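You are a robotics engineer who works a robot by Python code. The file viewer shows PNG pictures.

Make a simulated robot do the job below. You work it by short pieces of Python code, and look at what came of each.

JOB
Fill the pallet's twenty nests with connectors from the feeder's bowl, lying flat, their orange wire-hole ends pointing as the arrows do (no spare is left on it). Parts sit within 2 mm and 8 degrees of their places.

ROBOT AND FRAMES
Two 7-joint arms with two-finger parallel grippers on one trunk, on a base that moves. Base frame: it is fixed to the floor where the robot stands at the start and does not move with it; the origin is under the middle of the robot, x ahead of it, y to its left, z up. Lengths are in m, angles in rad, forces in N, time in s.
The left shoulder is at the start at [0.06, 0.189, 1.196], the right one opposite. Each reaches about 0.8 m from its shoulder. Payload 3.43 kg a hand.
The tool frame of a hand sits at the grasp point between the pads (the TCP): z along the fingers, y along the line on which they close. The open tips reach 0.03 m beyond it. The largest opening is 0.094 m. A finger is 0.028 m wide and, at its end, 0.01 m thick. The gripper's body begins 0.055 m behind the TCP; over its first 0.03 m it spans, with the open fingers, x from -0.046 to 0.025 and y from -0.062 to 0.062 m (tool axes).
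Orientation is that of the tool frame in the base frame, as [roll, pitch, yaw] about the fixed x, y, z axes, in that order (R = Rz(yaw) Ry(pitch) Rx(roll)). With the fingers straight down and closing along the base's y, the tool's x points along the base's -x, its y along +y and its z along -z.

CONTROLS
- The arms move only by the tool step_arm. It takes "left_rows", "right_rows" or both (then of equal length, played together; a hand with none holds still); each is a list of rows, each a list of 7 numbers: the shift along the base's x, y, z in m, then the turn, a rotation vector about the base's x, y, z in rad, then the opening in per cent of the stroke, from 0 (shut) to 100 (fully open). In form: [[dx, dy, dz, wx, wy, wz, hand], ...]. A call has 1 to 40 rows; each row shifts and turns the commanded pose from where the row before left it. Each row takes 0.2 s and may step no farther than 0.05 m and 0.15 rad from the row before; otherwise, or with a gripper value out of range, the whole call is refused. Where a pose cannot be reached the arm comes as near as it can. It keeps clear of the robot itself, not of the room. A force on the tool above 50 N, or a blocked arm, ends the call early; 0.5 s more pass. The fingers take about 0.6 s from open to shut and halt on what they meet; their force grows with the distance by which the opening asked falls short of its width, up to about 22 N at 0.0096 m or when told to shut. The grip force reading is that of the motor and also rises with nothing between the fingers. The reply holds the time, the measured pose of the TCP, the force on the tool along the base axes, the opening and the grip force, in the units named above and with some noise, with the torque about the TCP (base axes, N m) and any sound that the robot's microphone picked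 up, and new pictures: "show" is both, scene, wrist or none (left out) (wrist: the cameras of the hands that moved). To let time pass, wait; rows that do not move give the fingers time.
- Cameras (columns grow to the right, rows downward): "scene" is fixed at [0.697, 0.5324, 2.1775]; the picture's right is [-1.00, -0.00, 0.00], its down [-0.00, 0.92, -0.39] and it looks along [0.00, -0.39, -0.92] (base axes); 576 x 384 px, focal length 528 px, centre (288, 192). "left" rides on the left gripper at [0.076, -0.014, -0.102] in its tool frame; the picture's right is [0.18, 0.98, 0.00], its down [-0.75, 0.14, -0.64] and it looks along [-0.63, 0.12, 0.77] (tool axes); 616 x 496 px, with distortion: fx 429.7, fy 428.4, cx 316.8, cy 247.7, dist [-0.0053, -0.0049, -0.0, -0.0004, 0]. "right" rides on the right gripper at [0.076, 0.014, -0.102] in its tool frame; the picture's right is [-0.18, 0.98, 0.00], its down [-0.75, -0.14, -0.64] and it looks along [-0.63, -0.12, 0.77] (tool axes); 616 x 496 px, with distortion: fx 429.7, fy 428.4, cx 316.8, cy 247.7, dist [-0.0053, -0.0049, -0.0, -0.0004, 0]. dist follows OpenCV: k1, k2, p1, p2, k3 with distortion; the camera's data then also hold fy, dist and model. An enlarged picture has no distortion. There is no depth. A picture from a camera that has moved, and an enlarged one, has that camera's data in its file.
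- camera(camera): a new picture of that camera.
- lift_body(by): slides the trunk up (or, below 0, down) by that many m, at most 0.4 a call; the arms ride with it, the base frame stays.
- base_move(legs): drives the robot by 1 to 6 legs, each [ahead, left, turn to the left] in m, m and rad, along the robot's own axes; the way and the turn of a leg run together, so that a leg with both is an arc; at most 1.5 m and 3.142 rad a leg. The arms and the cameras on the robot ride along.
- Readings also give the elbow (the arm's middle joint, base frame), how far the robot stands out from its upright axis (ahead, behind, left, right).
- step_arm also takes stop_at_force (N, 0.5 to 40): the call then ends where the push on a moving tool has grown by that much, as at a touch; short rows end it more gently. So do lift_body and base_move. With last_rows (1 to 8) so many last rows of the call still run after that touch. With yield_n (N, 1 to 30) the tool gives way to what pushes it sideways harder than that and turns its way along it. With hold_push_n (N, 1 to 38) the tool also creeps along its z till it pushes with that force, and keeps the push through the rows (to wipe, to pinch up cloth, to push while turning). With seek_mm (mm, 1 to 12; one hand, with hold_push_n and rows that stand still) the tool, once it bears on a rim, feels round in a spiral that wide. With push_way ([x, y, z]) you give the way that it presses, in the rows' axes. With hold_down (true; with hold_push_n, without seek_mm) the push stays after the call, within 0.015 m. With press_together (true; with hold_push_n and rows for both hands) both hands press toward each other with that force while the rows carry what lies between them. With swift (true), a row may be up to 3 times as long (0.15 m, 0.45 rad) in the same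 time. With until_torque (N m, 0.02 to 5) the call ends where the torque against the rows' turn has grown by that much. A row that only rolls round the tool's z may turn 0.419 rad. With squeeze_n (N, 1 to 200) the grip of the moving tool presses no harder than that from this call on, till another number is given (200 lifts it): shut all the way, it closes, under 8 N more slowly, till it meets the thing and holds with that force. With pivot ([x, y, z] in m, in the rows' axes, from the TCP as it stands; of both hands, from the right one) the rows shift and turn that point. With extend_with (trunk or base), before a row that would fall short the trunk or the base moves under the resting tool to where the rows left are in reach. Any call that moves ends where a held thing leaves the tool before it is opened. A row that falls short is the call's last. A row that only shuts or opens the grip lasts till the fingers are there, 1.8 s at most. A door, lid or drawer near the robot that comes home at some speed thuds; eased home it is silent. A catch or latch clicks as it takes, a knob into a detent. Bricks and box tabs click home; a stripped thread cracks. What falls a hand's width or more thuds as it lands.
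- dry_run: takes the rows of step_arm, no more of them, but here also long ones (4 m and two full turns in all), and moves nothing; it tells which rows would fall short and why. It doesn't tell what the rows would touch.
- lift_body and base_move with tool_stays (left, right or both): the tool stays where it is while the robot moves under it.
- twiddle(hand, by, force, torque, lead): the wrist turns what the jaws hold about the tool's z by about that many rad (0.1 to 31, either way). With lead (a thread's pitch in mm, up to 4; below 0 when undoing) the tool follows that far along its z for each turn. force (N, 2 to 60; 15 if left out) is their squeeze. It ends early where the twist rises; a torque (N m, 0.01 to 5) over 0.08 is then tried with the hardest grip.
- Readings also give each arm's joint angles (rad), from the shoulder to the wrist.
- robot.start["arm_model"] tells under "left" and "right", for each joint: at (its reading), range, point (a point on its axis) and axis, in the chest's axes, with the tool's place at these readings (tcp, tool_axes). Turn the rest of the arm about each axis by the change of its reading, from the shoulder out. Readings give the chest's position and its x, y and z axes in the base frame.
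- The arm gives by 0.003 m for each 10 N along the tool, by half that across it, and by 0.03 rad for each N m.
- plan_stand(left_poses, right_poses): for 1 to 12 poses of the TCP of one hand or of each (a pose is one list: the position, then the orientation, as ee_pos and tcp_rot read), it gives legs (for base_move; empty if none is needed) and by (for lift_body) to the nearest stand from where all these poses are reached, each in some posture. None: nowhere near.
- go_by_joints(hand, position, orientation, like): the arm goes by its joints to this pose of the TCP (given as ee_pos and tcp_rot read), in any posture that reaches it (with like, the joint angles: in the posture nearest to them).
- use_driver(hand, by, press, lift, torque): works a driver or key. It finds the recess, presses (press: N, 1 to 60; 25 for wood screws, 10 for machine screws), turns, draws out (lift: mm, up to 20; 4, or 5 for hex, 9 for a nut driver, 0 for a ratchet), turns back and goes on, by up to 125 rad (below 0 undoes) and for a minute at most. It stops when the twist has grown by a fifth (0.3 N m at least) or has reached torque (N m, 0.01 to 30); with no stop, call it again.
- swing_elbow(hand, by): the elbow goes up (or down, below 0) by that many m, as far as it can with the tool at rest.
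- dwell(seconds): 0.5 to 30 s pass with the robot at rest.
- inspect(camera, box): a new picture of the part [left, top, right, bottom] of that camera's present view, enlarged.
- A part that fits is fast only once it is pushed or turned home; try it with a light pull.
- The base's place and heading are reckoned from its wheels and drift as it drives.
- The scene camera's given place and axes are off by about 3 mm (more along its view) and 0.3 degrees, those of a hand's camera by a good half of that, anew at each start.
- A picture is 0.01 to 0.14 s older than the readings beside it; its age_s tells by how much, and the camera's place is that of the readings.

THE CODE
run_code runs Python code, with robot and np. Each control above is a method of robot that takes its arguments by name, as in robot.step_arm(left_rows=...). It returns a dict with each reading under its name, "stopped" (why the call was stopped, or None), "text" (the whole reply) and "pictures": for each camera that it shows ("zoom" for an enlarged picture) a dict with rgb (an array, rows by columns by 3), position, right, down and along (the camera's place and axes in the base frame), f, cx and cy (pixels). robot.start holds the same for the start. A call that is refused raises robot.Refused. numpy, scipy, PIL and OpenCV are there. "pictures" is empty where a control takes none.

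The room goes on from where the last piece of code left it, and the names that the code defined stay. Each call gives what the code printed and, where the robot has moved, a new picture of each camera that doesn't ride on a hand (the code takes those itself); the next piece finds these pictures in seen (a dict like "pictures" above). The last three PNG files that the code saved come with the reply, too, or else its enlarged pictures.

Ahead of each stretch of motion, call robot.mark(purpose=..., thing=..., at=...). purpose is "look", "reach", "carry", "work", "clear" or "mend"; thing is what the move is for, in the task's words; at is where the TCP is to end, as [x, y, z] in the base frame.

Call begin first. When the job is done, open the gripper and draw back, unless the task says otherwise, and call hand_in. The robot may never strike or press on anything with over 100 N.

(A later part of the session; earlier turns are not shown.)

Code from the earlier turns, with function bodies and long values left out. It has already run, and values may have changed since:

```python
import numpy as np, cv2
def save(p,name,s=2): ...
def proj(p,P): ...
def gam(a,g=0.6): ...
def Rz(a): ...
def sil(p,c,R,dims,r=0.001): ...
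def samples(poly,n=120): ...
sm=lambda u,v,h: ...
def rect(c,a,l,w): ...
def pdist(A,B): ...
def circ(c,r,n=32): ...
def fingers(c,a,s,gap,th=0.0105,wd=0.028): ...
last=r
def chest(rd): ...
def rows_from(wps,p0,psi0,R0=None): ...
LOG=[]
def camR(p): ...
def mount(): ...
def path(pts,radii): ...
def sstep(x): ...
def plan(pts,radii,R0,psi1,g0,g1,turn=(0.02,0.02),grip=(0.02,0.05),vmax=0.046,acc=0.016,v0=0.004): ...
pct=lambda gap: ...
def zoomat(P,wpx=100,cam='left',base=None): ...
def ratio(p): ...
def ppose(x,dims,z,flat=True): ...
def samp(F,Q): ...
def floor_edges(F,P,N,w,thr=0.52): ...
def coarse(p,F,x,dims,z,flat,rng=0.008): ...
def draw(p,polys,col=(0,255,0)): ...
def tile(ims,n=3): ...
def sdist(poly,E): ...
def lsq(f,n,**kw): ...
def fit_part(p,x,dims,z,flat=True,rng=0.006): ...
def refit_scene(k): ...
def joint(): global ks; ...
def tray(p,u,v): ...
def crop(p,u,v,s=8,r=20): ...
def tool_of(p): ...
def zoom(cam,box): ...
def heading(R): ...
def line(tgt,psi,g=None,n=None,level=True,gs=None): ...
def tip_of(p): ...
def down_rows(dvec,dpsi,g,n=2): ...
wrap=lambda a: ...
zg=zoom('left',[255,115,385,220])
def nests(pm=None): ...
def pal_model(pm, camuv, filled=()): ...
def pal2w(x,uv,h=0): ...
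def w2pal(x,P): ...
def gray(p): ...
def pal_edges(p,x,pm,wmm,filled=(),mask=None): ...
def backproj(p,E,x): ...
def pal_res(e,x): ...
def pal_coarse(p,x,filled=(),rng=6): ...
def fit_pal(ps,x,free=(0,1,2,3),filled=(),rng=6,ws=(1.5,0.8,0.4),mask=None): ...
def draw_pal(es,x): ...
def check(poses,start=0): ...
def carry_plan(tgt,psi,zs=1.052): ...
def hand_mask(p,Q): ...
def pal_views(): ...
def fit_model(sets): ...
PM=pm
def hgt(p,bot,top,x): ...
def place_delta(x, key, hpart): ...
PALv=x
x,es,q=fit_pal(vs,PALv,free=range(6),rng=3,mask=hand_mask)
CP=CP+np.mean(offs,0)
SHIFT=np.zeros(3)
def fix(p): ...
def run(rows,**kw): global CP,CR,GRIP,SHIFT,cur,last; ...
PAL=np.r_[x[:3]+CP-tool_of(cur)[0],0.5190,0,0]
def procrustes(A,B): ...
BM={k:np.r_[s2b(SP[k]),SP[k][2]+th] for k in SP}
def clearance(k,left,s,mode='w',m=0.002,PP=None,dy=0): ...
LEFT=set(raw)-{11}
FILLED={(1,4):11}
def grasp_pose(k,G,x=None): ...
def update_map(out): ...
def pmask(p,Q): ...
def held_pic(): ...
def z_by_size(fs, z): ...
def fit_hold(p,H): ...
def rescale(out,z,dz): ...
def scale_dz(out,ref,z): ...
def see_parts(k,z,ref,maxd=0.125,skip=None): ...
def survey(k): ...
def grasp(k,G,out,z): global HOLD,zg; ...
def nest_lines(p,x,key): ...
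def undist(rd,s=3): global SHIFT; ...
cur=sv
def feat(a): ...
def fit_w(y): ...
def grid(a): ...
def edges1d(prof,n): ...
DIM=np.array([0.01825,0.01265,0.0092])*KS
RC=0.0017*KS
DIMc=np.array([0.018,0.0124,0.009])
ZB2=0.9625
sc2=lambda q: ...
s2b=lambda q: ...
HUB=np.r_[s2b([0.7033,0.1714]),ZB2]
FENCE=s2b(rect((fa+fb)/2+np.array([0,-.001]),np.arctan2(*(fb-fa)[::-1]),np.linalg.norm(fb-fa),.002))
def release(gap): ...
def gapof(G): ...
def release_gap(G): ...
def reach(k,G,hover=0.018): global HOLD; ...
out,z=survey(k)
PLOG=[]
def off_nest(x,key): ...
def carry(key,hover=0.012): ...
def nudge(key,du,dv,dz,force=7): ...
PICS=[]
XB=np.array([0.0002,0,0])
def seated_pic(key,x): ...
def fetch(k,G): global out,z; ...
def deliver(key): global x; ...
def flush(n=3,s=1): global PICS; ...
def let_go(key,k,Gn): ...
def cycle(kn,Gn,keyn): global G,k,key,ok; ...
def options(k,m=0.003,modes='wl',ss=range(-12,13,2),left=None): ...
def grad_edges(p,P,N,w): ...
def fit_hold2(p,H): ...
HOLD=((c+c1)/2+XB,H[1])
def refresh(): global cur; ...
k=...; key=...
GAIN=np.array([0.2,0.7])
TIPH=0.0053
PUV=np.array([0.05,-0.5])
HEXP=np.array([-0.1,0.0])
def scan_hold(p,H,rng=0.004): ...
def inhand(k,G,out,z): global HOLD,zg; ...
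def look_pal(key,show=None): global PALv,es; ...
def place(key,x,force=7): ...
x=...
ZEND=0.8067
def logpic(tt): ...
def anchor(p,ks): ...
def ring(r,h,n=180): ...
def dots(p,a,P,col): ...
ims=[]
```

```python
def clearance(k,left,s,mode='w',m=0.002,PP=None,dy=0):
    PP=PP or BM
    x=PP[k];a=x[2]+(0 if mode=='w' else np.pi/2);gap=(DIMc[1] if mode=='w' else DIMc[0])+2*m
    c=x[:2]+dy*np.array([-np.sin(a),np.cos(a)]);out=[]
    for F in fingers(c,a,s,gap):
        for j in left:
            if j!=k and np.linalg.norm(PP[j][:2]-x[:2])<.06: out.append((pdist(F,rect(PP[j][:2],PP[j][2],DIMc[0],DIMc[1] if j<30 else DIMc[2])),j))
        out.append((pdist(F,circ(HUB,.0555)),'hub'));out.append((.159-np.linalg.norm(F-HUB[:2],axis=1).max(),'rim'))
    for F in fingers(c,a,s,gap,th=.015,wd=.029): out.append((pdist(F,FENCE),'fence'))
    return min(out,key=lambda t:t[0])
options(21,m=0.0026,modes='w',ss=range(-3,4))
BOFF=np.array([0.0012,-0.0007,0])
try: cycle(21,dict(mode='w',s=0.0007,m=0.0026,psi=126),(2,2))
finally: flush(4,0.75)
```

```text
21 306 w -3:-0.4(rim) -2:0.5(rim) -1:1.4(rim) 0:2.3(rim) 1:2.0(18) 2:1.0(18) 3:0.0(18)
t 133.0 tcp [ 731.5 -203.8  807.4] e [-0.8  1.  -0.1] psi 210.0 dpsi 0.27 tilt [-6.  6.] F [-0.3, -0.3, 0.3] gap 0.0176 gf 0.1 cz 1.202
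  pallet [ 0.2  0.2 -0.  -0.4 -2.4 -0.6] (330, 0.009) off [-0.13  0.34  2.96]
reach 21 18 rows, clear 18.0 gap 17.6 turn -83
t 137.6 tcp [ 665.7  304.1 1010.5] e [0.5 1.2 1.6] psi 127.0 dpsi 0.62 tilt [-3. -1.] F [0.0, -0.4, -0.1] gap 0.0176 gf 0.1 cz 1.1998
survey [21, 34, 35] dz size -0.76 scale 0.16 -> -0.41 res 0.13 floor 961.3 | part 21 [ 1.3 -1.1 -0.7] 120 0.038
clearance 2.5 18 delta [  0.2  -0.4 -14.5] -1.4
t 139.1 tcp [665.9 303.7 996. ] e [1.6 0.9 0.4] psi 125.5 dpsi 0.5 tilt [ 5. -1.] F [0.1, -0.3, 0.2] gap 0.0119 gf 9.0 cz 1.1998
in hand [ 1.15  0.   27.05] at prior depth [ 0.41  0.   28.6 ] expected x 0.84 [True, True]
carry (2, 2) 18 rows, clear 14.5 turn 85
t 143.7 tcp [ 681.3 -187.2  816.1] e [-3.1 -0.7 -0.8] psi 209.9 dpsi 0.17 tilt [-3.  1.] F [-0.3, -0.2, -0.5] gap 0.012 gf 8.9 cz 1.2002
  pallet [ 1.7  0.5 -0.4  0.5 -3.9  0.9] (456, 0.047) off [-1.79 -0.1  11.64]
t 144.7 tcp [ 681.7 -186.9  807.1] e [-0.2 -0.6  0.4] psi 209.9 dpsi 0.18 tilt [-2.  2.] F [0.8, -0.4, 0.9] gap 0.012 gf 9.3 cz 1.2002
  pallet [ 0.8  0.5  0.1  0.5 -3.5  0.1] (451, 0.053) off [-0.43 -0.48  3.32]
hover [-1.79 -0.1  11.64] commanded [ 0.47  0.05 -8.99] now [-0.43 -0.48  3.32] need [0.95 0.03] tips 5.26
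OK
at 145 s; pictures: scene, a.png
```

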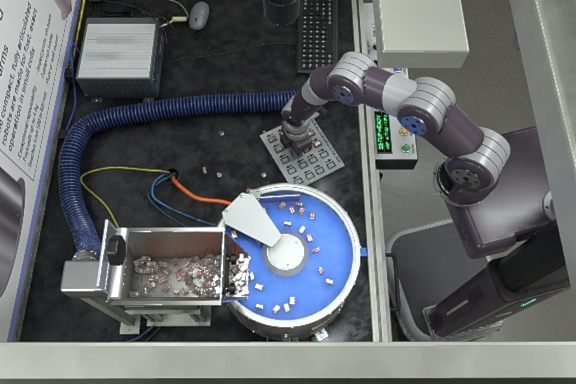

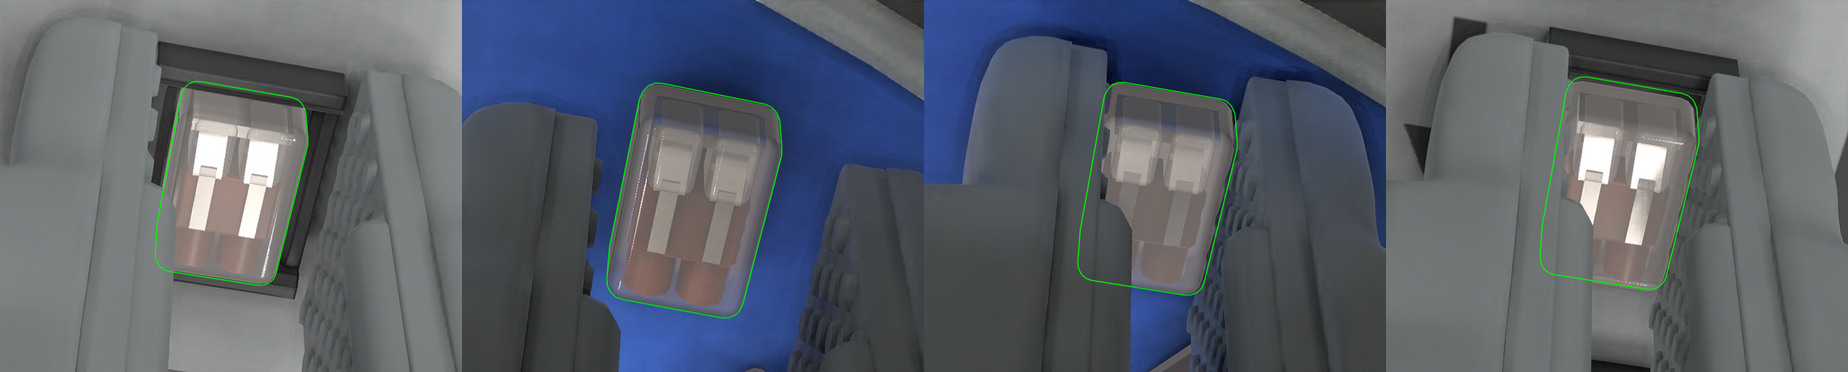

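```python
PUV=np.array([0.4,-0.2]);POFF=Rz(PAL[3])@np.r_[PUV,0]/1000;HEXP=np.array([-0.55,0.0])
for kk in (18,19,20): options(kk,m=0.0025,ss=range(-14,15,2))
options(19,m=0.0025,ss=range(-14,15,2),left=LEFT-{18});options(20,m=0.0025,ss=range(-14,15,2),left=LEFT-{18})
for kk in (4,3,2,1): options(kk,m=0.0022,ss=range(-14,15,2),left=LEFT-set(range(kk+1,5)))
for kk in (6,7,15): options(kk,m=0.0022,ss=range(-14,15,2))
```

```text
18 85 w -14:5.0(19) -12:3.0(19) -10:1.0(19) -8:-1.0(19) -6:-2.9(19) -4:-4.7(19) -2:-6.5(19) 0:-8.3(19) 2:-10.1(19) 4:-11.7(19) 6:-11.7(19) 8:-11.7(19) 10:-11.7(19) 12:-11.7(19) 14:-11.7(19)
18 85 l -14:-15.1(19) -12:-15.1(19) -10:-15.1(19) -8:-15.1(19) -6:-15.1(19) -4:-15.1(19) -2:-13.4(19) 0:-11.6(19) 2:-9.8(19) 4:-8.0(19) 6:-6.2(19) 8:-4.3(19) 10:-2.5(19) 12:-0.5(19) 14:1.5(19)
19 291 w -14:-2.3(rim) -12:-3.2(18) -10:-5.0(18) -8:-6.8(18) -6:-8.6(18) -4:-10.4(18) -2:-12.0(18) 0:-12.0(18) 2:-12.0(18) 4:-12.0(18) 6:-12.0(18) 8:-12.0(18) 10:-12.0(18) 12:-12.0(18) 14:-12.0(18)
19 291 l -14:-8.9(18) -12:-8.9(18) -10:-8.9(18) -8:-8.9(18) -6:-8.4(18) -4:-6.6(18) -2:-4.8(18) 0:-3.0(18) 2:-1.2(18) 4:-1.6(20) 6:-3.1(20) 8:-3.1(20) 10:-3.1(20) 12:-3.1(20) 14:-3.1(20)
20 47 w -14:-15.2(19) -12:-15.0(19) -10:-13.3(19) -8:-11.5(19) -6:-9.7(19) -4:-7.9(19) -2:-6.1(19) 0:-4.3(19) 2:-2.5(19) 4:-0.8(19) 6:-1.5(rim) 8:-3.1(rim) 10:-4.8(rim) 12:-6.4(rim) 14:-8.0(rim)
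20 47 l -14:-6.2(36) -12:-4.5(36) -10:-2.8(36) -8:-2.0(19) -6:-4.0(19) -4:-6.0(19) -2:-8.0(19) 0:-9.1(19) 2:-10.0(19) 4:-10.9(19) 6:-11.8(19) 8:-12.7(19) 10:-13.3(19) 12:-13.3(19) 14:-13.3(19)
19 291 w -14:-2.3(rim) -12:-1.8(20) -10:-3.6(20) -8:-5.4(20) -6:-7.0(20) -4:-7.0(20) -2:-7.0(20) 0:-7.0(20) 2:-7.0(20) 4:-7.0(20) 6:-7.0(20) 8:-7.0(20) 10:-7.0(20) 12:-7.0(20) 14:-7.0(20)
19 291 l -14:9.7(rim) -12:9.1(rim) -10:8.5(rim) -8:7.9(rim) -6:7.3(rim) -4:5.5(20) -2:3.8(20) 0:2.0(20) 2:0.2(20) 4:-1.6(20) 6:-3.1(20) 8:-3.1(20) 10:-3.1(20) 12:-3.1(20) 14:-3.1(20)
20 47 w -14:-15.2(19) -12:-15.0(19) -10:-13.3(19) -8:-11.5(19) -6:-9.7(19) -4:-7.9(19) -2:-6.1(19) 0:-4.3(19) 2:-2.5(19) 4:-0.8(19) 6:-1.5(rim) 8:-3.1(rim) 10:-4.8(rim) 12:-6.4(rim) 14:-8.0(rim)
20 47 l -14:-6.2(36) -12:-4.5(36) -10:-2.8(36) -8:-2.0(19) -6:-4.0(19) -4:-6.0(19) -2:-8.0(19) 0:-9.1(19) 2:-10.0(19) 4:-10.9(19) 6:-11.8(19) 8:-12.7(19) 10:-13.3(19) 12:-13.3(19) 14:-13.3(19)
4 271 w -14:1.5(6) -12:3.2(6) -10:2.8(3) -8:2.1(3) -6:1.5(3) -4:0.8(3) -2:0.1(3) 0:-0.6(3) 2:-1.3(3) 4:-1.7(3) 6:-1.7(3) 8:-1.7(3) 10:-1.7(3) 12:-1.7(3) 14:-1.7(3)
4 271 l -14:10.3(rim) -12:11.6(rim) -10:12.8(rim) -8:11.2(3) -6:9.2(3) -4:7.2(3) -2:5.2(3) 0:3.2(3) 2:1.2(3) 4:-0.8(3) 6:-2.8(3) 8:-4.8(3) 10:-6.8(3) 12:-8.5(3) 14:-9.2(3)
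3 71 w -14:-13.3(31) -12:-13.3(31) -10:-13.3(31) -8:-11.8(31) -6:-9.8(31) -4:-7.9(31) -2:-5.9(31) 0:-5.5(2) 2:-5.5(2) 4:-5.5(2) 6:-5.5(2) 8:-5.5(2) 10:-5.5(2) 12:-5.5(2) 14:-5.5(2)
3 71 l -14:-10.4(31) -12:-10.4(31) -10:-10.4(31) -8:-10.4(31) -6:-10.4(31) -4:-10.4(31) -2:-10.4(31) 0:-10.4(31) 2:-9.5(31) 4:-7.5(31) 6:-5.5(31) 8:-3.5(31) 10:-1.5(31) 12:0.5(31) 14:2.5(31)
2 291 w -14:0.2(32) -12:1.1(31) -10:-0.6(31) -8:-2.3(31) -6:-4.0(31) -4:-5.8(31) -2:-7.5(31) 0:-7.7(31) 2:-7.7(31) 4:-7.7(31) 6:-7.7(1) 8:-9.4(1) 10:-11.1(1) 12:-11.6(1) 14:-11.6(1)
2 291 l -14:-8.4(fence) -12:-7.9(fence) -10:-7.3(fence) -8:-6.8(fence) -6:-6.3(fence) -4:-5.7(fence) -2:-5.2(fence) 0:-6.6(1) 2:-7.6(1) 4:-8.7(1) 6:-9.7(1) 8:-10.8(1) 10:-11.8(1) 12:-12.9(1) 14:-13.1(1)
1 52 w -14:-8.2(fence) -12:-9.6(fence) -10:-11.1(fence) -8:-12.6(fence) -6:-14.0(fence) -4:-15.5(fence) -2:-16.5(fence) 0:-15.0(fence) 2:-13.6(fence) 4:-12.1(fence) 6:-10.6(fence) 8:-9.1(fence) 10:-7.7(fence) 12:-6.2(fence) 14:-4.7(fence)
1 52 l -14:-5.6(fence) -12:-6.9(fence) -10:-8.3(fence) -8:-9.6(fence) -6:-11.0(fence) -4:-12.3(fence) -2:-13.7(fence) 0:-15.0(fence) 2:-16.3(fence) 4:-14.9(fence) 6:-13.6(fence) 8:-12.2(fence) 10:-10.9(fence) 12:-9.5(fence) 14:-8.2(fence)
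6 61 w -14:2.0(7) -12:0.6(7) -10:-0.8(7) -8:-2.2(7) -6:-3.6(7) -4:-4.0(7) -2:-4.0(7) 0:-4.0(7) 2:-4.0(7) 4:-4.0(7) 6:-5.1(hub) 8:-7.1(hub) 10:-9.1(hub) 12:-11.1(hub) 14:-13.1(hub)
6 61 l -14:-7.0(hub) -12:-7.0(hub) -10:-7.0(hub) -8:-7.0(hub) -6:-7.0(hub) -4:-7.0(hub) -2:-7.0(hub) 0:-7.0(hub) 2:-7.0(hub) 4:-7.0(hub) 6:-7.0(hub) 8:-7.0(hub) 10:-7.0(hub) 12:-7.0(hub) 14:-6.7(hub)
7 286 w -14:-9.0(hub) -12:-9.0(hub) -10:-9.0(hub) -8:-9.0(hub) -6:-8.9(hub) -4:-8.9(hub) -2:-8.9(hub) 0:-8.5(hub) 2:-8.1(hub) 4:-7.6(hub) 6:-7.2(hub) 8:-8.3(6) 10:-10.3(6) 12:-12.3(6) 14:-13.7(6)
7 286 l -14:4.1(6) -12:2.7(6) -10:1.2(6) -8:-0.2(6) -6:-1.6(6) -4:-3.0(6) -2:-4.4(6) 0:-5.8(6) 2:-7.2(6) 4:-8.1(hub) 6:-10.1(hub) 8:-12.1(hub) 10:-14.1(hub) 12:-16.1(hub) 14:-18.1(hub)
15 343 w -14:14.3(37) -12:12.3(37) -10:10.3(37) -8:8.3(37) -6:6.3(37) -4:4.3(37) -2:2.3(37) 0:0.3(37) 2:-1.7(37) 4:-3.7(37) 6:-5.7(37) 8:-7.7(37) 10:-9.7(37) 12:-10.6(37) 14:-10.6(37)
15 343 l -14:-7.4(37) -12:-7.4(37) -10:-7.4(37) -8:-7.4(37) -6:-7.4(37) -4:-7.4(37) -2:-6.5(37) 0:-4.8(37) 2:-3.0(37) 4:-1.3(37) 6:0.5(37) 8:2.3(37) 10:4.3(37) 12:6.3(37) 14:8.3(37)
at 145 s; pictures: none, as the robot has not moved
```

```python
def grasp(k,G,out,z):
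    global HOLD,zg
    f=out[k];assert f['n']>40 and f['rms']<0.15
    update_map(out)
    cl=clearance(k,LEFT,G['s'],G['mode'],(last['left_finger_gap']-(DIMc[1] if G['mode']=='w' else DIMc[0]))/2,dy=G.get('dy',0))
    c,psi=grasp_pose(k,G,f['x']);d=np.r_[c,z+G.get('h',0.005)]-tip_of(cur);dpsi=wrap(psi-heading(tool_of(cur)[1]))
    d[2]+=np.clip(0.45*((0.9978+G.get('h',0.005)-0.005-CP[2])-d[2]),-0.001,0.001)
    n_=np.linalg.norm(d[:2]);d[:2]*=1-0.3*min(n_,0.0015)/max(n_,1e-9)
    print('clearance',round(cl[0]*1000,1),cl[1],'delta',(d*1000).round(1),round(np.degrees(dpsi),1))
    assert cl[0]>G.get('mincl',0.0012)
    assert np.linalg.norm(d[:2])<0.005 and abs(dpsi)<0.2
    w=DIMc[1] if G['mode']=='w' else DIMc[0]
    r=run(down_rows(d,dpsi,GRIP,3)+[[0,0,0,0,0,0,pct(w-G.get('sq',0.0042))]],stop_at_force=5)
    assert not r['stopped'] and abs(r['left_finger_gap']-(w-0.0007))<0.001, 'grip'
    LEFT.discard(k);return inhand(k,G,out,z)
try:
    Gn=dict(mode='w',s=-0.0115,m=0.0025,psi=265)
    let_go(key,k,Gn);k,G=18,Gn;ok=False;fetch(k,G)
finally: flush(3,1.0)
```

```text
t 145.2 tcp [ 681.7 -186.9  807.1] e [-1.  -0.5  0.1] psi 209.9 dpsi 0.16 tilt [-3.  3.] F [-0.6, -1.1, -0.3] gap 0.0169 gf 0.0 cz 1.2002
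  pallet [ 1.   0.9  0.5 -0.1 -3.5 -0.8] (426, 0.054) off [-0.8  -0.61  2.58]
reach 18 17 rows, clear 14.5 gap 17.4 turn 56
t 149.6 tcp [ 688.2  276.1 1010.5] e [-2.4 -1.1 -1.2] psi 265.6 dpsi 0.14 tilt [-3. -2.] F [0.0, 0.1, -0.4] gap 0.0169 gf 0.1 cz 1.2002
survey [15, 18, 35, 36] dz size -0.33 scale -0.2 -> -0.24 res 0.10 floor 962.9 | part 18 [3.  0.1 0.3] 72 0.015
clearance 2.5 19 delta [  1.5   0.6 -12.7] 0.2
t 151.1 tcp [689.8 276.7 997.8] e [-1.7 -1.6 -0.6] psi 266.1 dpsi 0.46 tilt [-5. -3.] F [0.2, -0.1, 0.2] gap 0.0117 gf 8.5 cz 1.2002
in hand [-12.18   0.    29.32] at prior depth [-11.77   0.    28.6 ] expected x -11.76 [True, True]
at 151 s; pictures: scene, a.png
```

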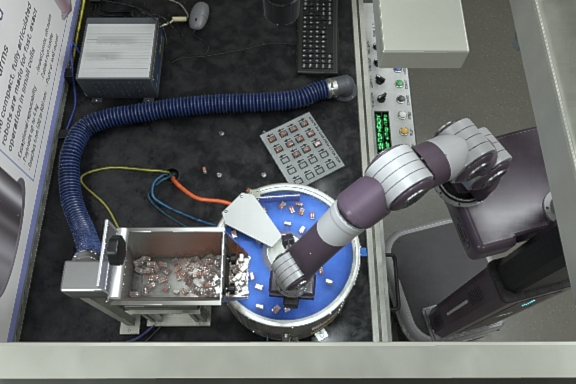

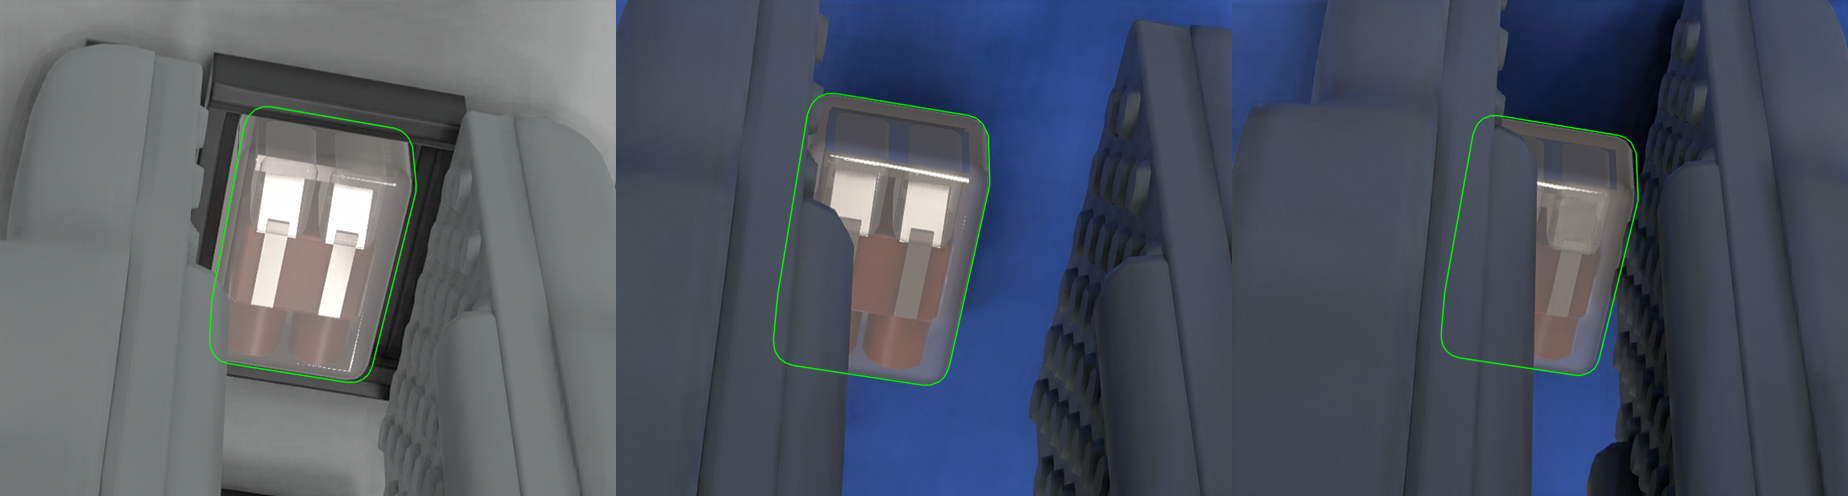

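```python
def face_view(p,c,Rp,h=0.0072):
    a,b=np.meshgrid((np.arange(700)+.5-350)*0.00004,-(np.arange(420)+.5-210)*0.00004)
    P=c+np.stack([a,b,np.full_like(a,h-0.0045)],-1)@Rp.T
    uv=proj(p,P).astype(np.float32)-.5;return gam(cv2.remap(p['rgb'],uv[...,0],uv[...,1],cv2.INTER_CUBIC),.7)
def compare(k):
    f=out[k];c,Rp,_=ppose(f['x'],DIM,z);t,R=tool_of(cur);p=zoomat(t+R@HOLD[0],110)
    a=np.vstack([face_view(f['p'],c,Rp),face_view(p,t+R@(HOLD[0]-XB),R@HOLD[1])]).copy()
    for i in range(0,700,50): cv2.line(a,(i,400),(i,440),(255,255,0),1)
    return a
save(compare(18),'a.png',1.5)
```

```text
at 151 s; pictures: a.png
```

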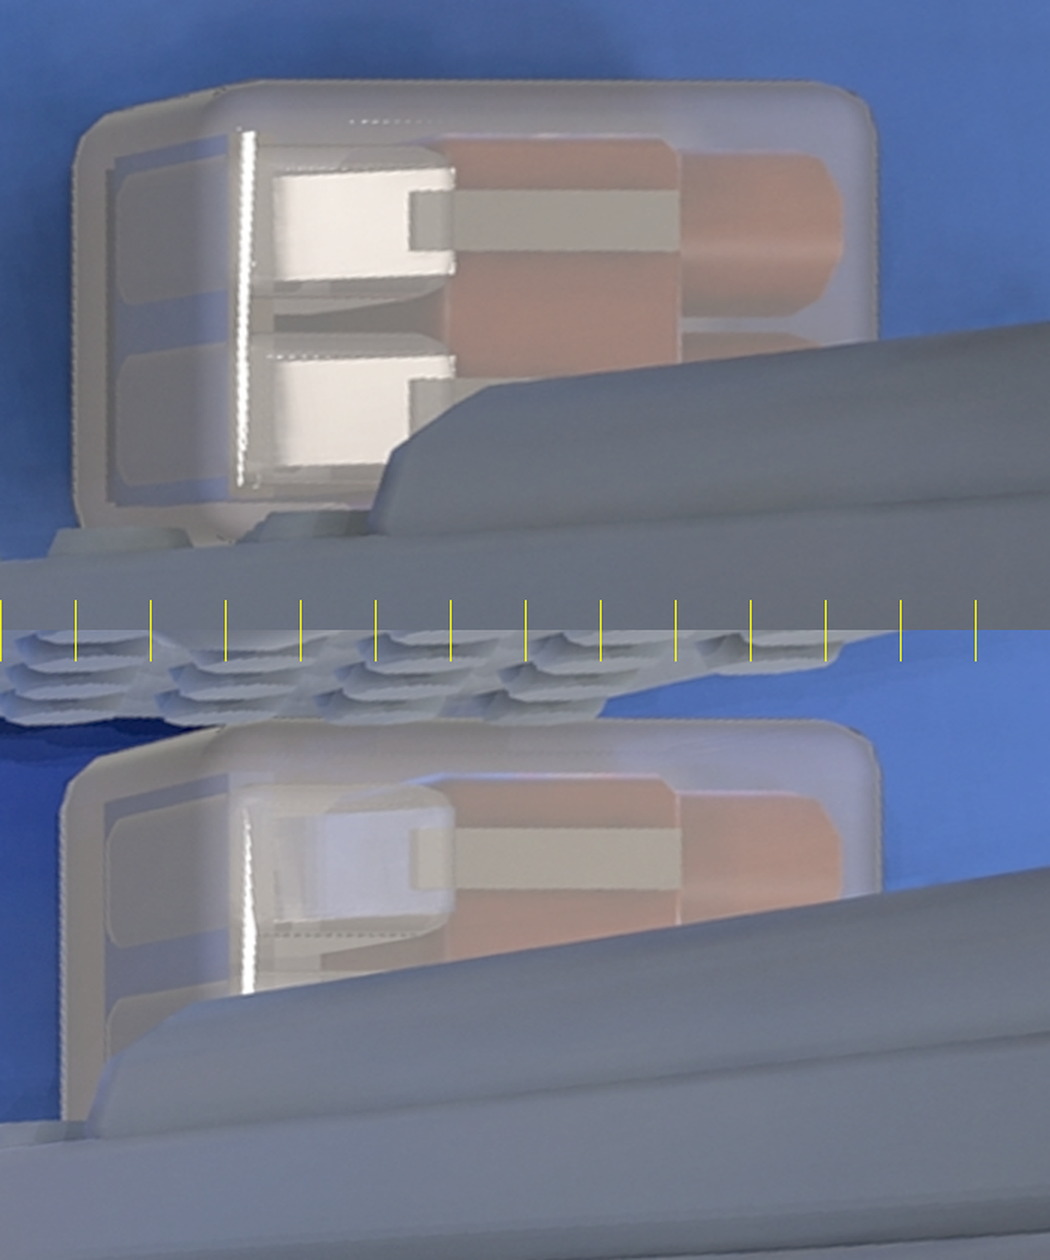

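```python
try: key=(3,2);ok=deliver(key)
finally: flush(1,1.0)
```

```text
carry (3, 2) 17 rows, clear 16.3 turn -56
t 155.7 tcp [ 703.1 -174.4  817.8] e [-1.5 -0.4 -1.9] psi 210.2 dpsi 0.44 tilt [-2.  2.] F [0.2, -0.4, -0.9] gap 0.0117 gf 8.6 cz 1.1998
  pallet [ 1.3  0.4 -0.8  1.2 -2.  -1.2] (426, 0.045) off [-0.94  0.13 10.95]
t 156.7 tcp [ 703.2 -174.4  807.3] e [-1.6 -0.2  0.6] psi 210.1 dpsi 0.39 tilt [-1.  1.] F [0.2, 0.6, 3.3] gap 0.0117 gf 9.2 cz 1.1998
  pallet [ 0.5  1.1 -0.2  0.5 -2.2 -1.1] (416, 0.06) off [-0.47 -0.87  2.35]
hover [-0.94  0.13 10.95] commanded [  0.08  -0.05 -10.45] now [-0.47 -0.87  2.35] need [0.95 0.62] tips 5.99
NOT SEATED
at 157 s; pictures: scene, a.png
```

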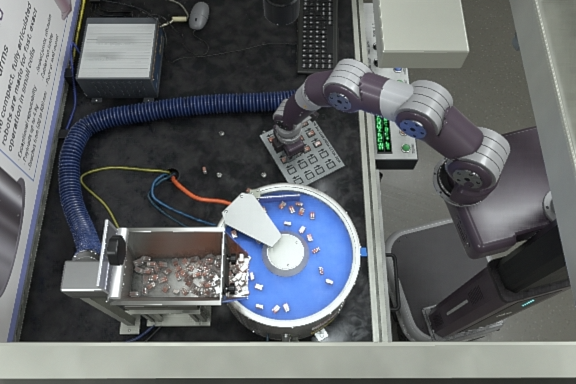

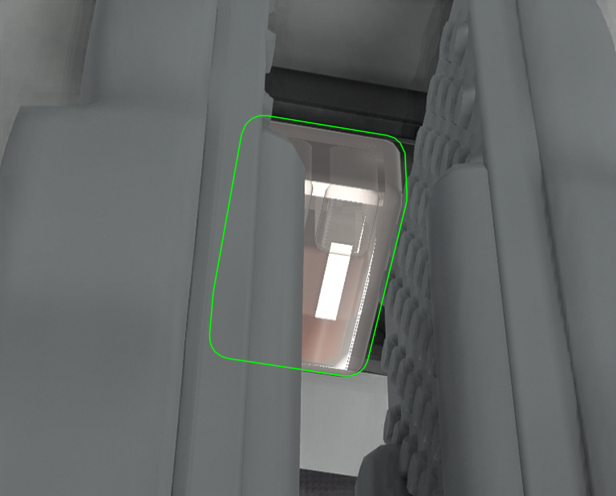

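```python
try: ok=nudge(key,0.2,0.7,0.0);print(ok)
finally: flush(1,1.0)
for p_ in PLOG[2:]: print(p_[0],*[np.round(v,2) for v in p_[1:6]])
```

```text
t 157.5 tcp [ 703.  -173.7  807.3] e [-1.3  0.7 -0.7] psi 210.3 dpsi 0.54 tilt [-1.  0.] F [0.1, -0.1, 0.1] gap 0.0117 gf 9.1 cz 1.1997
  pallet [ 1.   0.3  0.5  3.2 -3.1 -2.5] (407, 0.058) off [-0.37  0.61  0.27]
nudge 0.2 0.7 0.0 moved [ 0.1   1.48 -2.08] now [-0.37  0.61  0.27] tips 3.92 [-0.01, -0.01, 0.0]
True
Traceback (most recent call last):
  File "code77", line 4, in <module>
    for p_ in PLOG[2:]: print(p_[0],*[np.round(v,2) for v in p_[1:6]])
                                      ~~~~~~~~^^^^^
numpy._core._exceptions._UFuncOutputCastingError: Cannot cast ufunc 'multiply' output from dtype('float64') to dtype('bool') with casting rule 'same_kind'
at 157 s; pictures: scene, a.png
```

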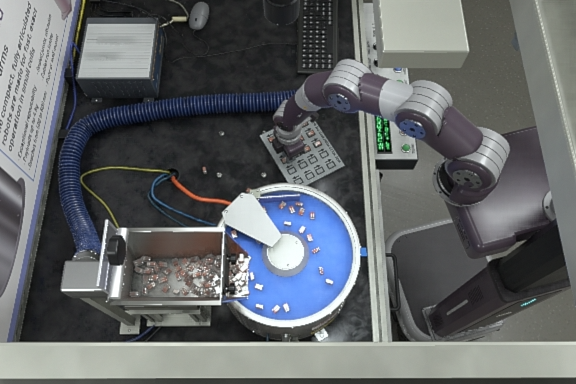

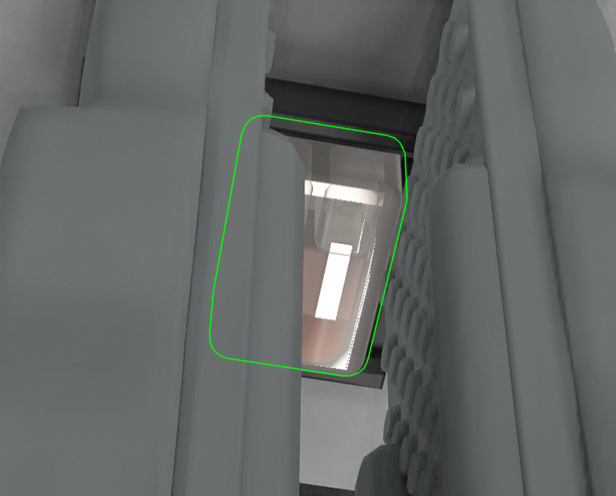

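```python
for p_ in PLOG[2:]: print(p_[0],*[np.round(v,2) for v in p_[1:5]])
ZEND=0.8063;TIPH=0.0048
PUV=np.array([0.6,0.0]);POFF=Rz(PAL[3])@np.r_[PUV,0]/1000;HEXP=np.array([-0.45,0.2]);GAIN=np.array([0.2,0.5]);BOFF=np.array([0.0016,-0.0005,0])
try:
    Gn=dict(mode='l',s=-0.003,m=0.0027,psi=201)
    print(release_gap(Gn))
    release(0.0185);FILLED[key]=k;x,_=look_pal(key);PICS.append(seated_pic(key,x))
    k,G=19,Gn;ok=False;fetch(k,G)
    save(compare(k),'b.png',1)
finally: flush(3,1.0)
```

```text
(3, 4) [ 0.77 -0.82 -8.97] [ 0.75 -0.03  1.23] [ 0.77 -0.33  3.65] [-1.6  0.2  3.3]
(0, 3) [ 0.31 -0.92 11.24] [-0.11  0.16 -9.02] [-0.66 -0.71  3.13] [ 0.3  -0.23]
(2, 3) [-0.81 -0.44 12.38] [ 0.31 -0.03 -9.82] [-0.46 -0.78  3.2 ] [ 0.67 -0.29]
(1, 2) [-1.14  0.27 12.47] [ 0.62 -0.19 -9.12] [ 0.74 -0.21  3.77] [-0.07 -0.54]
(0, 2) [ 0.21 -1.13 12.05] [ -0.05   0.99 -10.07] [-0.17  0.44  2.7 ] [ 0.18 -0.  ]
(3, 3) [-1.05 -1.02 10.59] [ 0.19  0.71 -7.49] [-0.3   0.04  4.26] [0.54 0.17]
(2, 2) [-1.79 -0.1  11.64] [ 0.47  0.05 -8.99] [-0.43 -0.48  3.32] [0.95 0.03]
(3, 2) [-0.94  0.13 10.95] [  0.08  -0.05 -10.45] [-0.47 -0.87  2.35] [0.95 0.62]
0.0177
t 158.0 tcp [ 703.  -173.7  807.3] e [-1.3  0.7 -0.5] psi 210.3 dpsi 0.54 tilt [-2.  1.] F [0.4, -0.3, -0.3] gap 0.0188 gf 0.1 cz 1.1994
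  pallet [ 1.   0.3  0.6  3.2 -3.1 -2.5] (394, 0.056) off [-0.41  0.69  0.4 ]
reach 19 18 rows, clear 12.2 gap 23.4 turn -9
t 162.7 tcp [ 698.9  301.6 1010.5] e [-3.1  0.6  1. ] psi 201.0 dpsi 0.24 tilt [-4. -2.] F [-0.6, 0.1, -0.9] gap 0.023 gf 0.0 cz 1.1999
survey [19, 37] dz size -0.37 scale 0.11 -> -0.19 res 0.00 floor 961.8 | part 19 [ 4.2 -0.4  2.1] 83 0.055
clearance 3.7 20 delta [  2.3   0.1 -13.2] 1.9
t 164.2 tcp [701.3 301.7 997.3] e [-2.   1.1 -0.4] psi 203.0 dpsi 0.4 tilt [-1.  0.] F [0.1, -0.4, 0.0] gap 0.0175 gf 8.1 cz 1.1999
in hand [-4.83  0.   33.4 ] at prior depth [-2.34  0.   28.6 ] expected x -3.32 [True, False]
Traceback (most recent call last):
  File "code78", line 9, in <module>
    k,G=19,Gn;ok=False;fetch(k,G)
                       ~~~~~^^^^^
  File "code52", line 16, in fetch
    grasp(k,G,out,z)
    ~~~~~^^^^^^^^^^^
  File "code74", line 16, in grasp
    LEFT.discard(k);return inhand(k,G,out,z)
                           ~~~~~~^^^^^^^^^^^
  File "code66", line 15, in inhand
    assert abs(c[0]-c0[0])<0.003 and 0.0268<c[2]<0.031 and any(how)
           ^^^^^^^^^^^^^^^^^^^^^^^^^^^^^^^^^^^^^^^^^^^^^^^^^^^^^^^^
AssertionError
at 164 s; pictures: scene, a.png
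```

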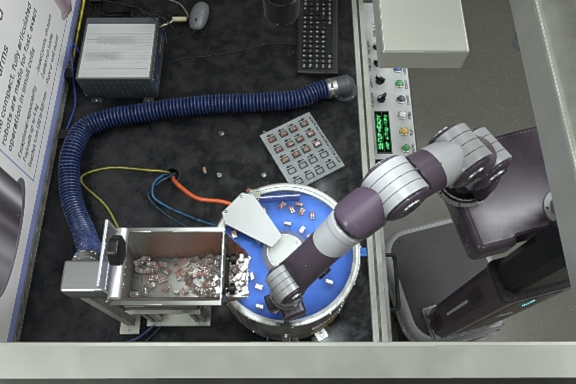

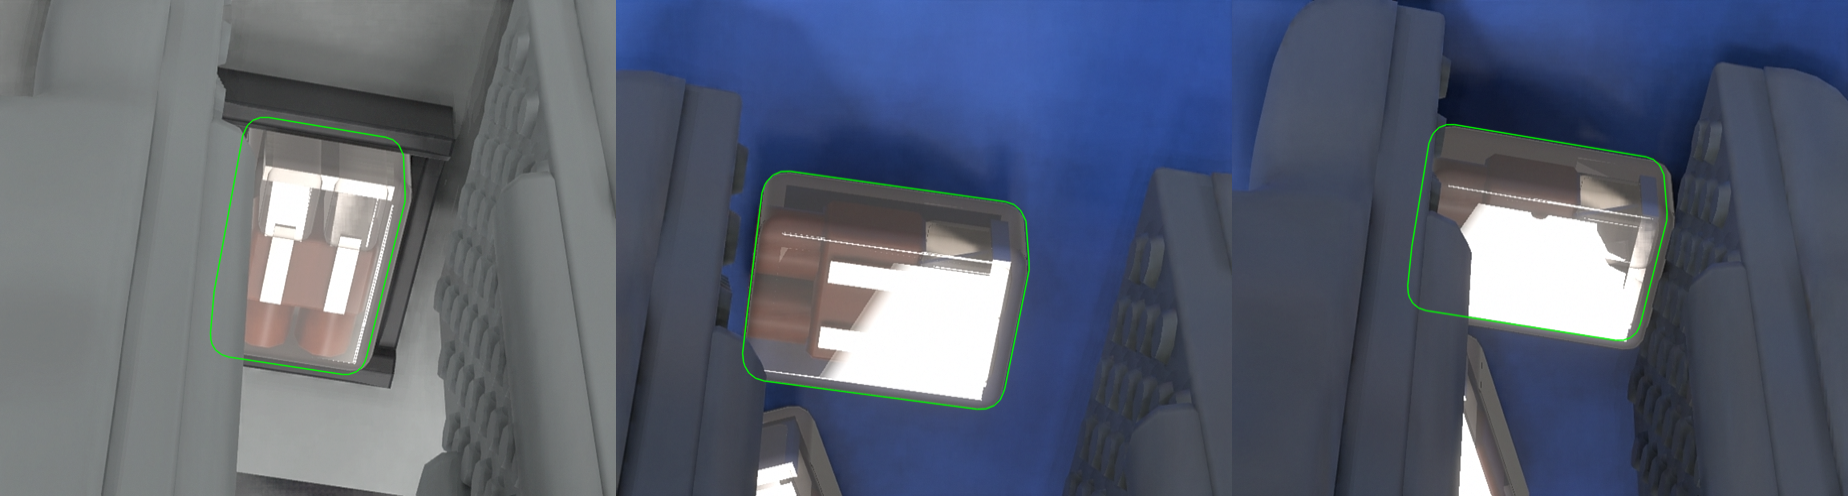

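```python
def floor_edges2(F,P,N,w):
    t=np.arange(w+2,-w-.01,-0.5);v=samp(F,P[:,None]+t[None,:,None]*N[:,None]);o=np.nanmean(v[:,:4],1)
    thr=np.maximum(0.52,o+0.14)[:,None];ins=v>thr;k=ins.argmax(1);ok=ins.any(1)&(k>=4)&np.isfinite(v).all(1)&(o<0.66)
    return P+(t[k]+.25)[:,None]*N,ok
def fit_hold2(p,H):
    t,R=tool_of(p);F=ratio(p);c=H[0].copy();mk=lambda c:sil(p,t+R@c,R@H[1],DIM,RC)
    def sides(c,ww):
        P,N=samples(mk(c),300);E,ok=floor_edges2(F,P,N,ww)
        uL=proj(p,t+R@np.array([0.014,-p['gap']/2+0.0022,0.012]))[0]
        near=N[:,1]<-0.95;far=(N[:,1]>0.97)&(P[:,0]>uL+4)
        return P,N,E,ok,near,far
    for ww in (20,10):
        P,N,E,ok,near,far=sides(c,ww);use=ok&near if (ok&near).sum()>=8 else ok&far
        q=lsq(lambda y:sdist(mk(c+[y[0]/1000,0,0]),E[use]),1,loss='soft_l1');c=c+[(q.x[0]-1)/1000,0,0]
    c1=c.copy()
    for ww in (7,4):
        P,N,E,ok,near,far=sides(c,ww)
        EE=[E[ok&m] if (ok&m).sum()>=8 else grad_edges(p,P[m],N[m],ww)[0] for m in (near,far)];how=[bool((ok&m).sum()>=8) for m in (near,far)]
        q=lsq(lambda y:np.concatenate([sdist(mk(c+np.array([y[0]-0.55*y[1],0,y[1]])/1000),e)/np.sqrt(len(e))*5 for e in EE]),2,loss='soft_l1');y=q.x-1;c=c+np.array([y[0]-0.55*y[1],0,y[1]])/1000
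    return c,c1,how
try: inhand(k,G,out,z);save(compare(k),'b.png',1.3)
finally: flush(1,2.0)
```

```text
in hand [-1.49  0.   26.95] at prior depth [-2.35  0.   28.6 ] expected x -3.32 [True, True]
at 164 s; pictures: b.png, a.png
```

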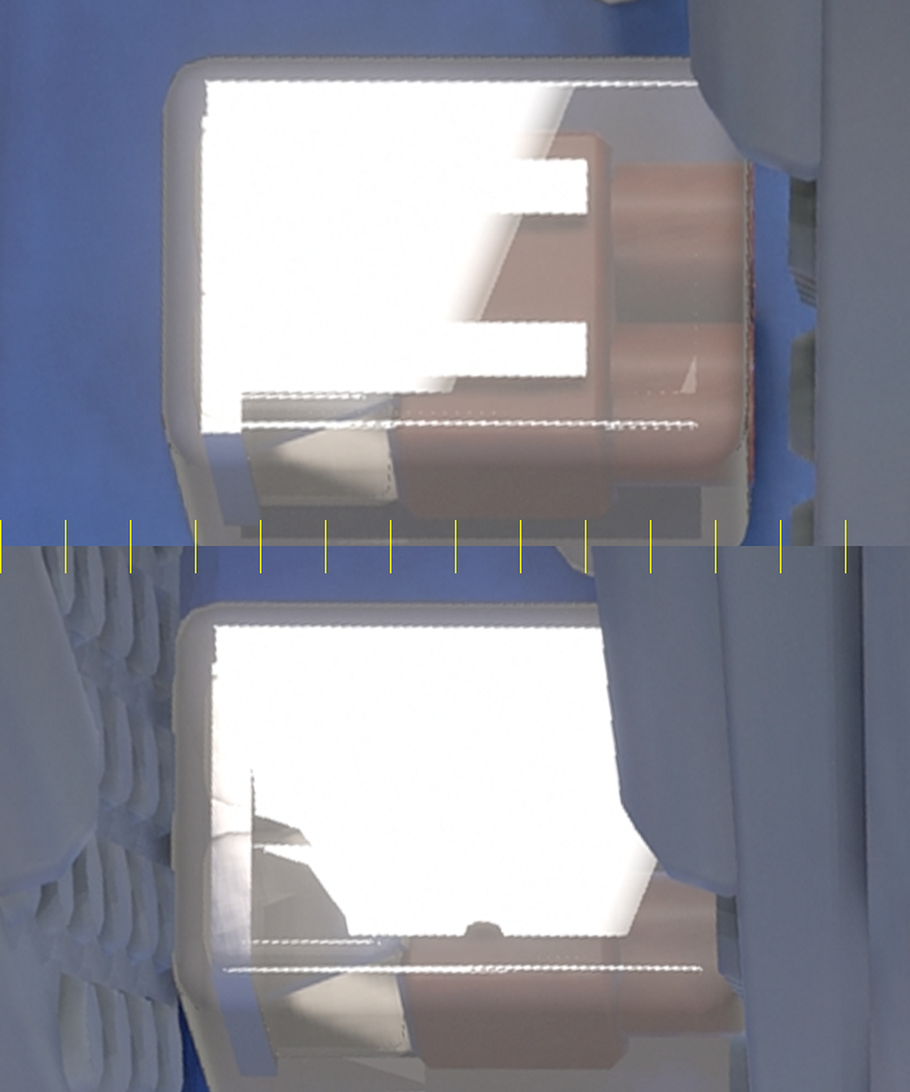

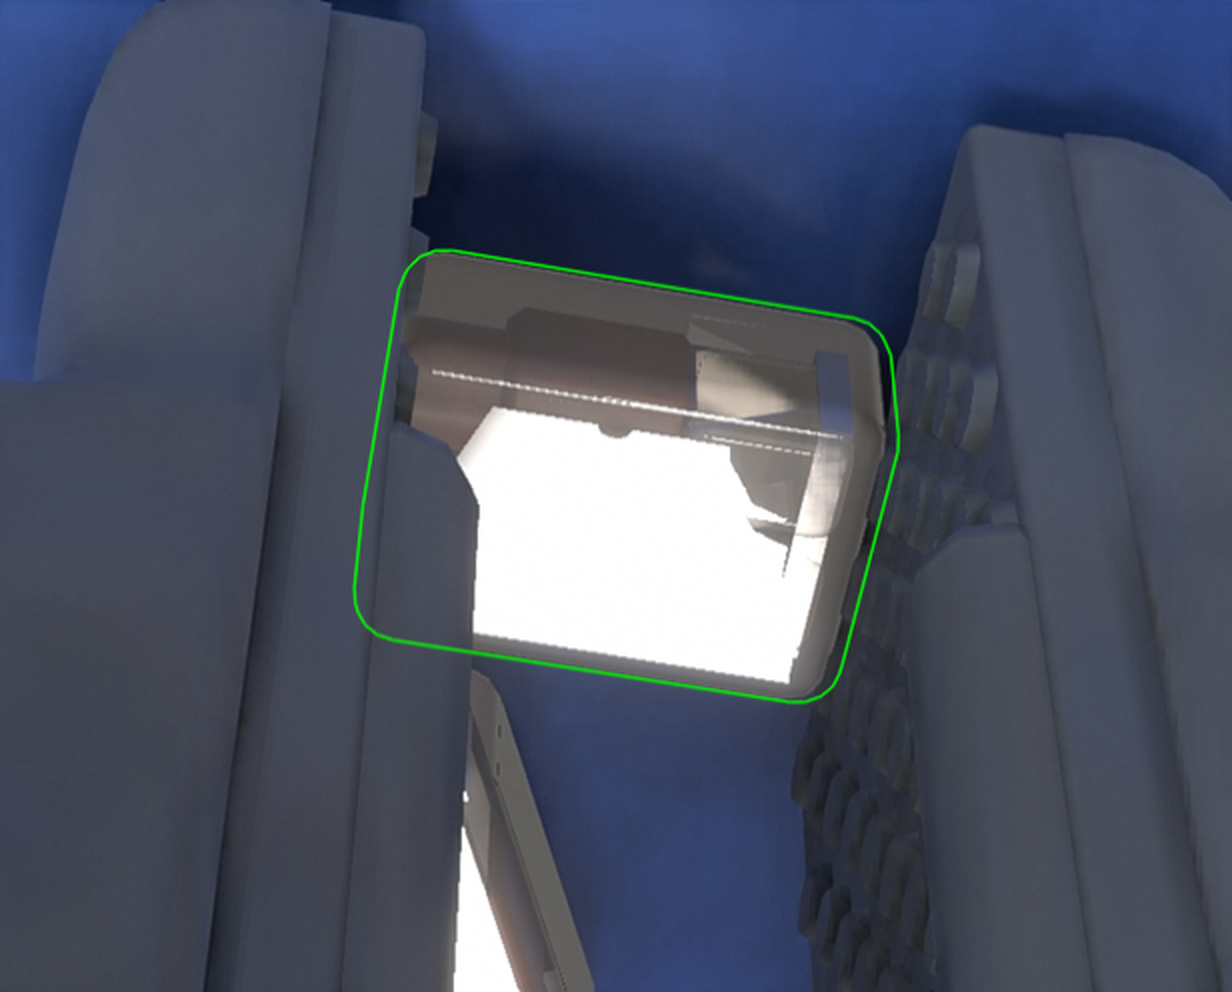

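```python
HOLD=(np.array([-0.0016,-0.00025,0.0278]),HOLD[1]);XB=np.array([0.0001,-0.0002,0])
GAIN=np.array([0.5,0.6]);HEXP=np.array([-0.3,0.1])
try: key=(1,1);carry(key);x,o=look_pal(key);PICS+=draw_pal(es,x)+[held_pic()]
finally: flush(3,1.0)
```

```text
carry (1, 1) 18 rows, clear 14.5 turn -83
t 168.8 tcp [ 630.6 -167.6  816.4] e [ 0.7 -2.6 -2.5] psi 120.0 dpsi 0.29 tilt [2. 0.] F [0.0, -0.4, -0.5] gap 0.0175 gf 7.7 cz 1.1994
  pallet [ 0.9  2.  -1.1  0.2 -2.1  1.2] (307, 0.056) off [-1.16 -1.29 10.64]
at 169 s; pictures: scene, a.png
```

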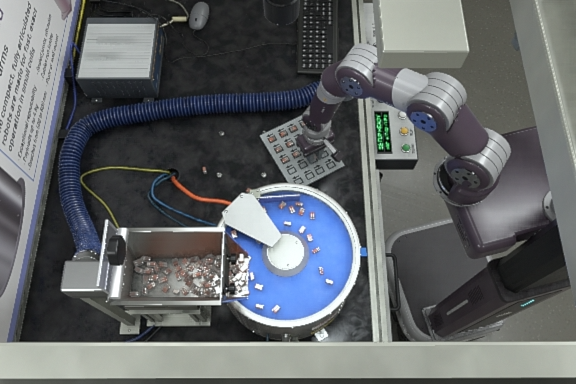

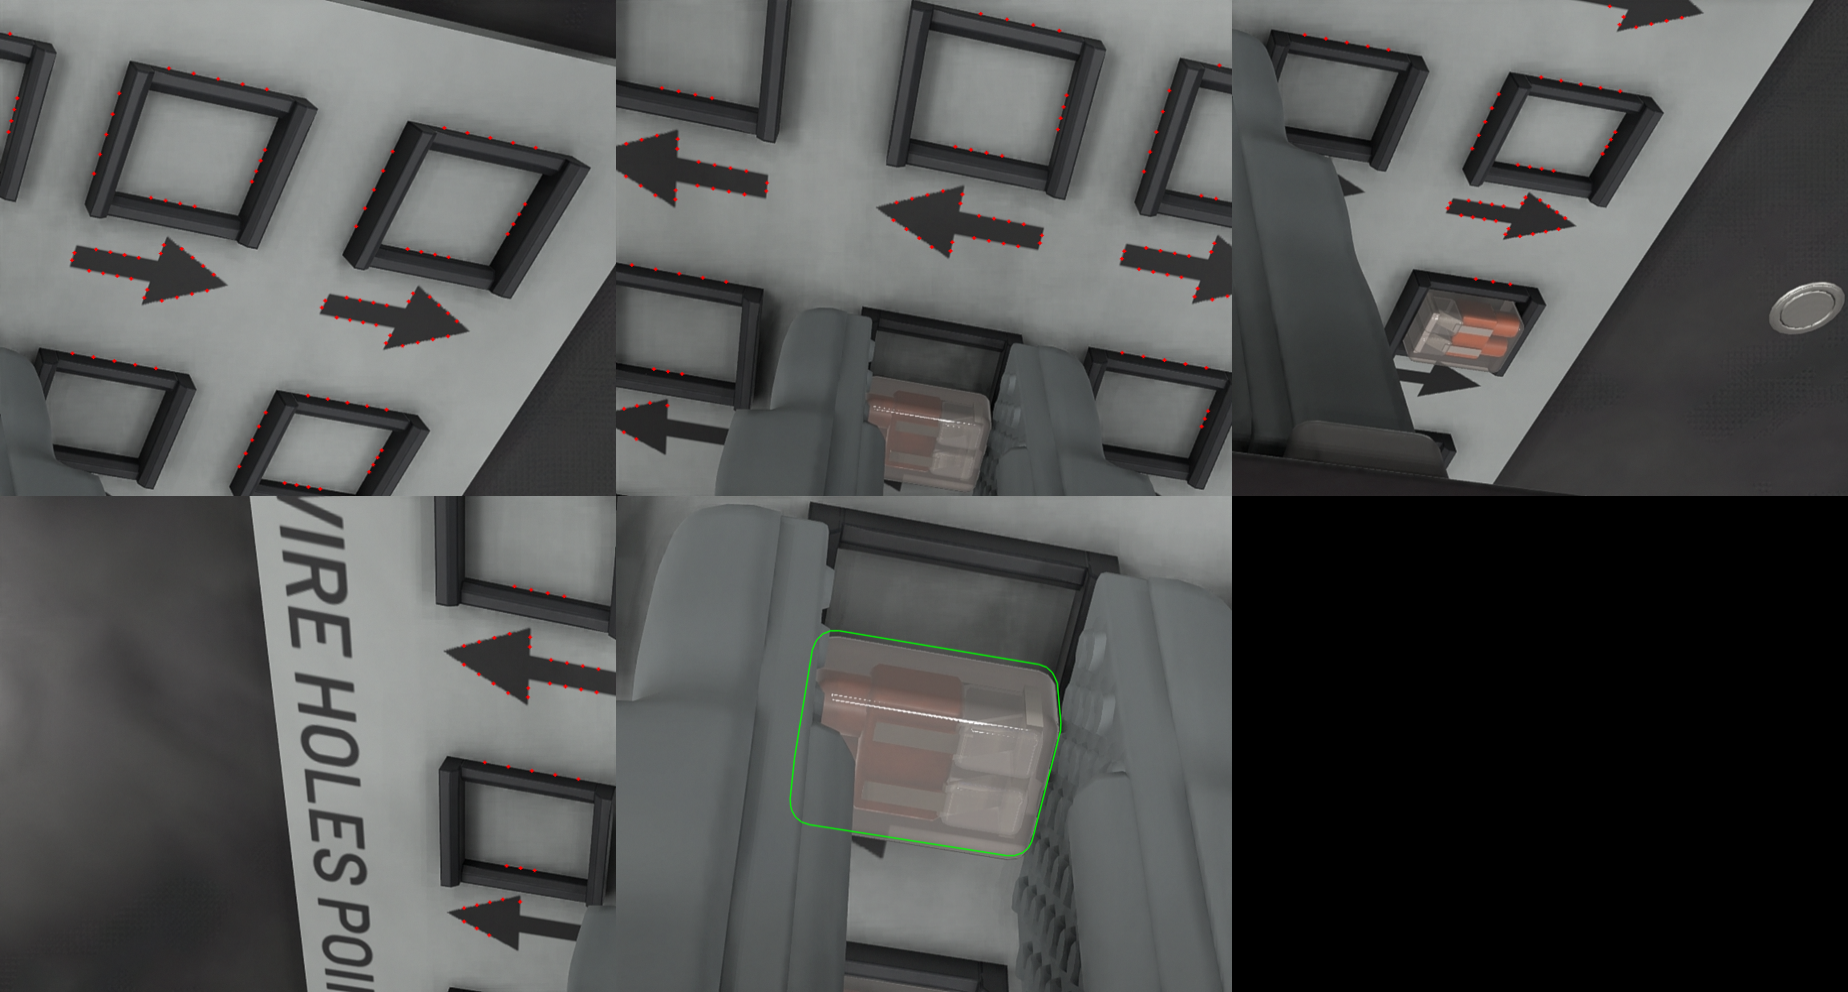

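```python
HOLD=(np.array([-0.00185,-0.00025,0.0278]),HOLD[1])
try: ok=place(key,x);print(ok)
finally: flush(1,1.3)
```

```text
t 169.8 tcp [ 630.5 -166.5  807. ] e [ 0.3  0.5 -0.8] psi 120.0 dpsi 0.26 tilt [ 0. -2.] F [-0.7, 0.0, 0.5] gap 0.0175 gf 8.4 cz 1.1995
  pallet [ 0.5  0.4 -0.3 -0.2 -3.9  3.5] (313, 0.058) off [0.32 0.66 2.03]
hover [-1.16 -1.54 10.64] commanded [ 0.43  1.03 -9.44] now [0.32 0.66 2.03] need [0.71 0.38] tips 4.34
True
at 170 s; pictures: scene, a.png
```

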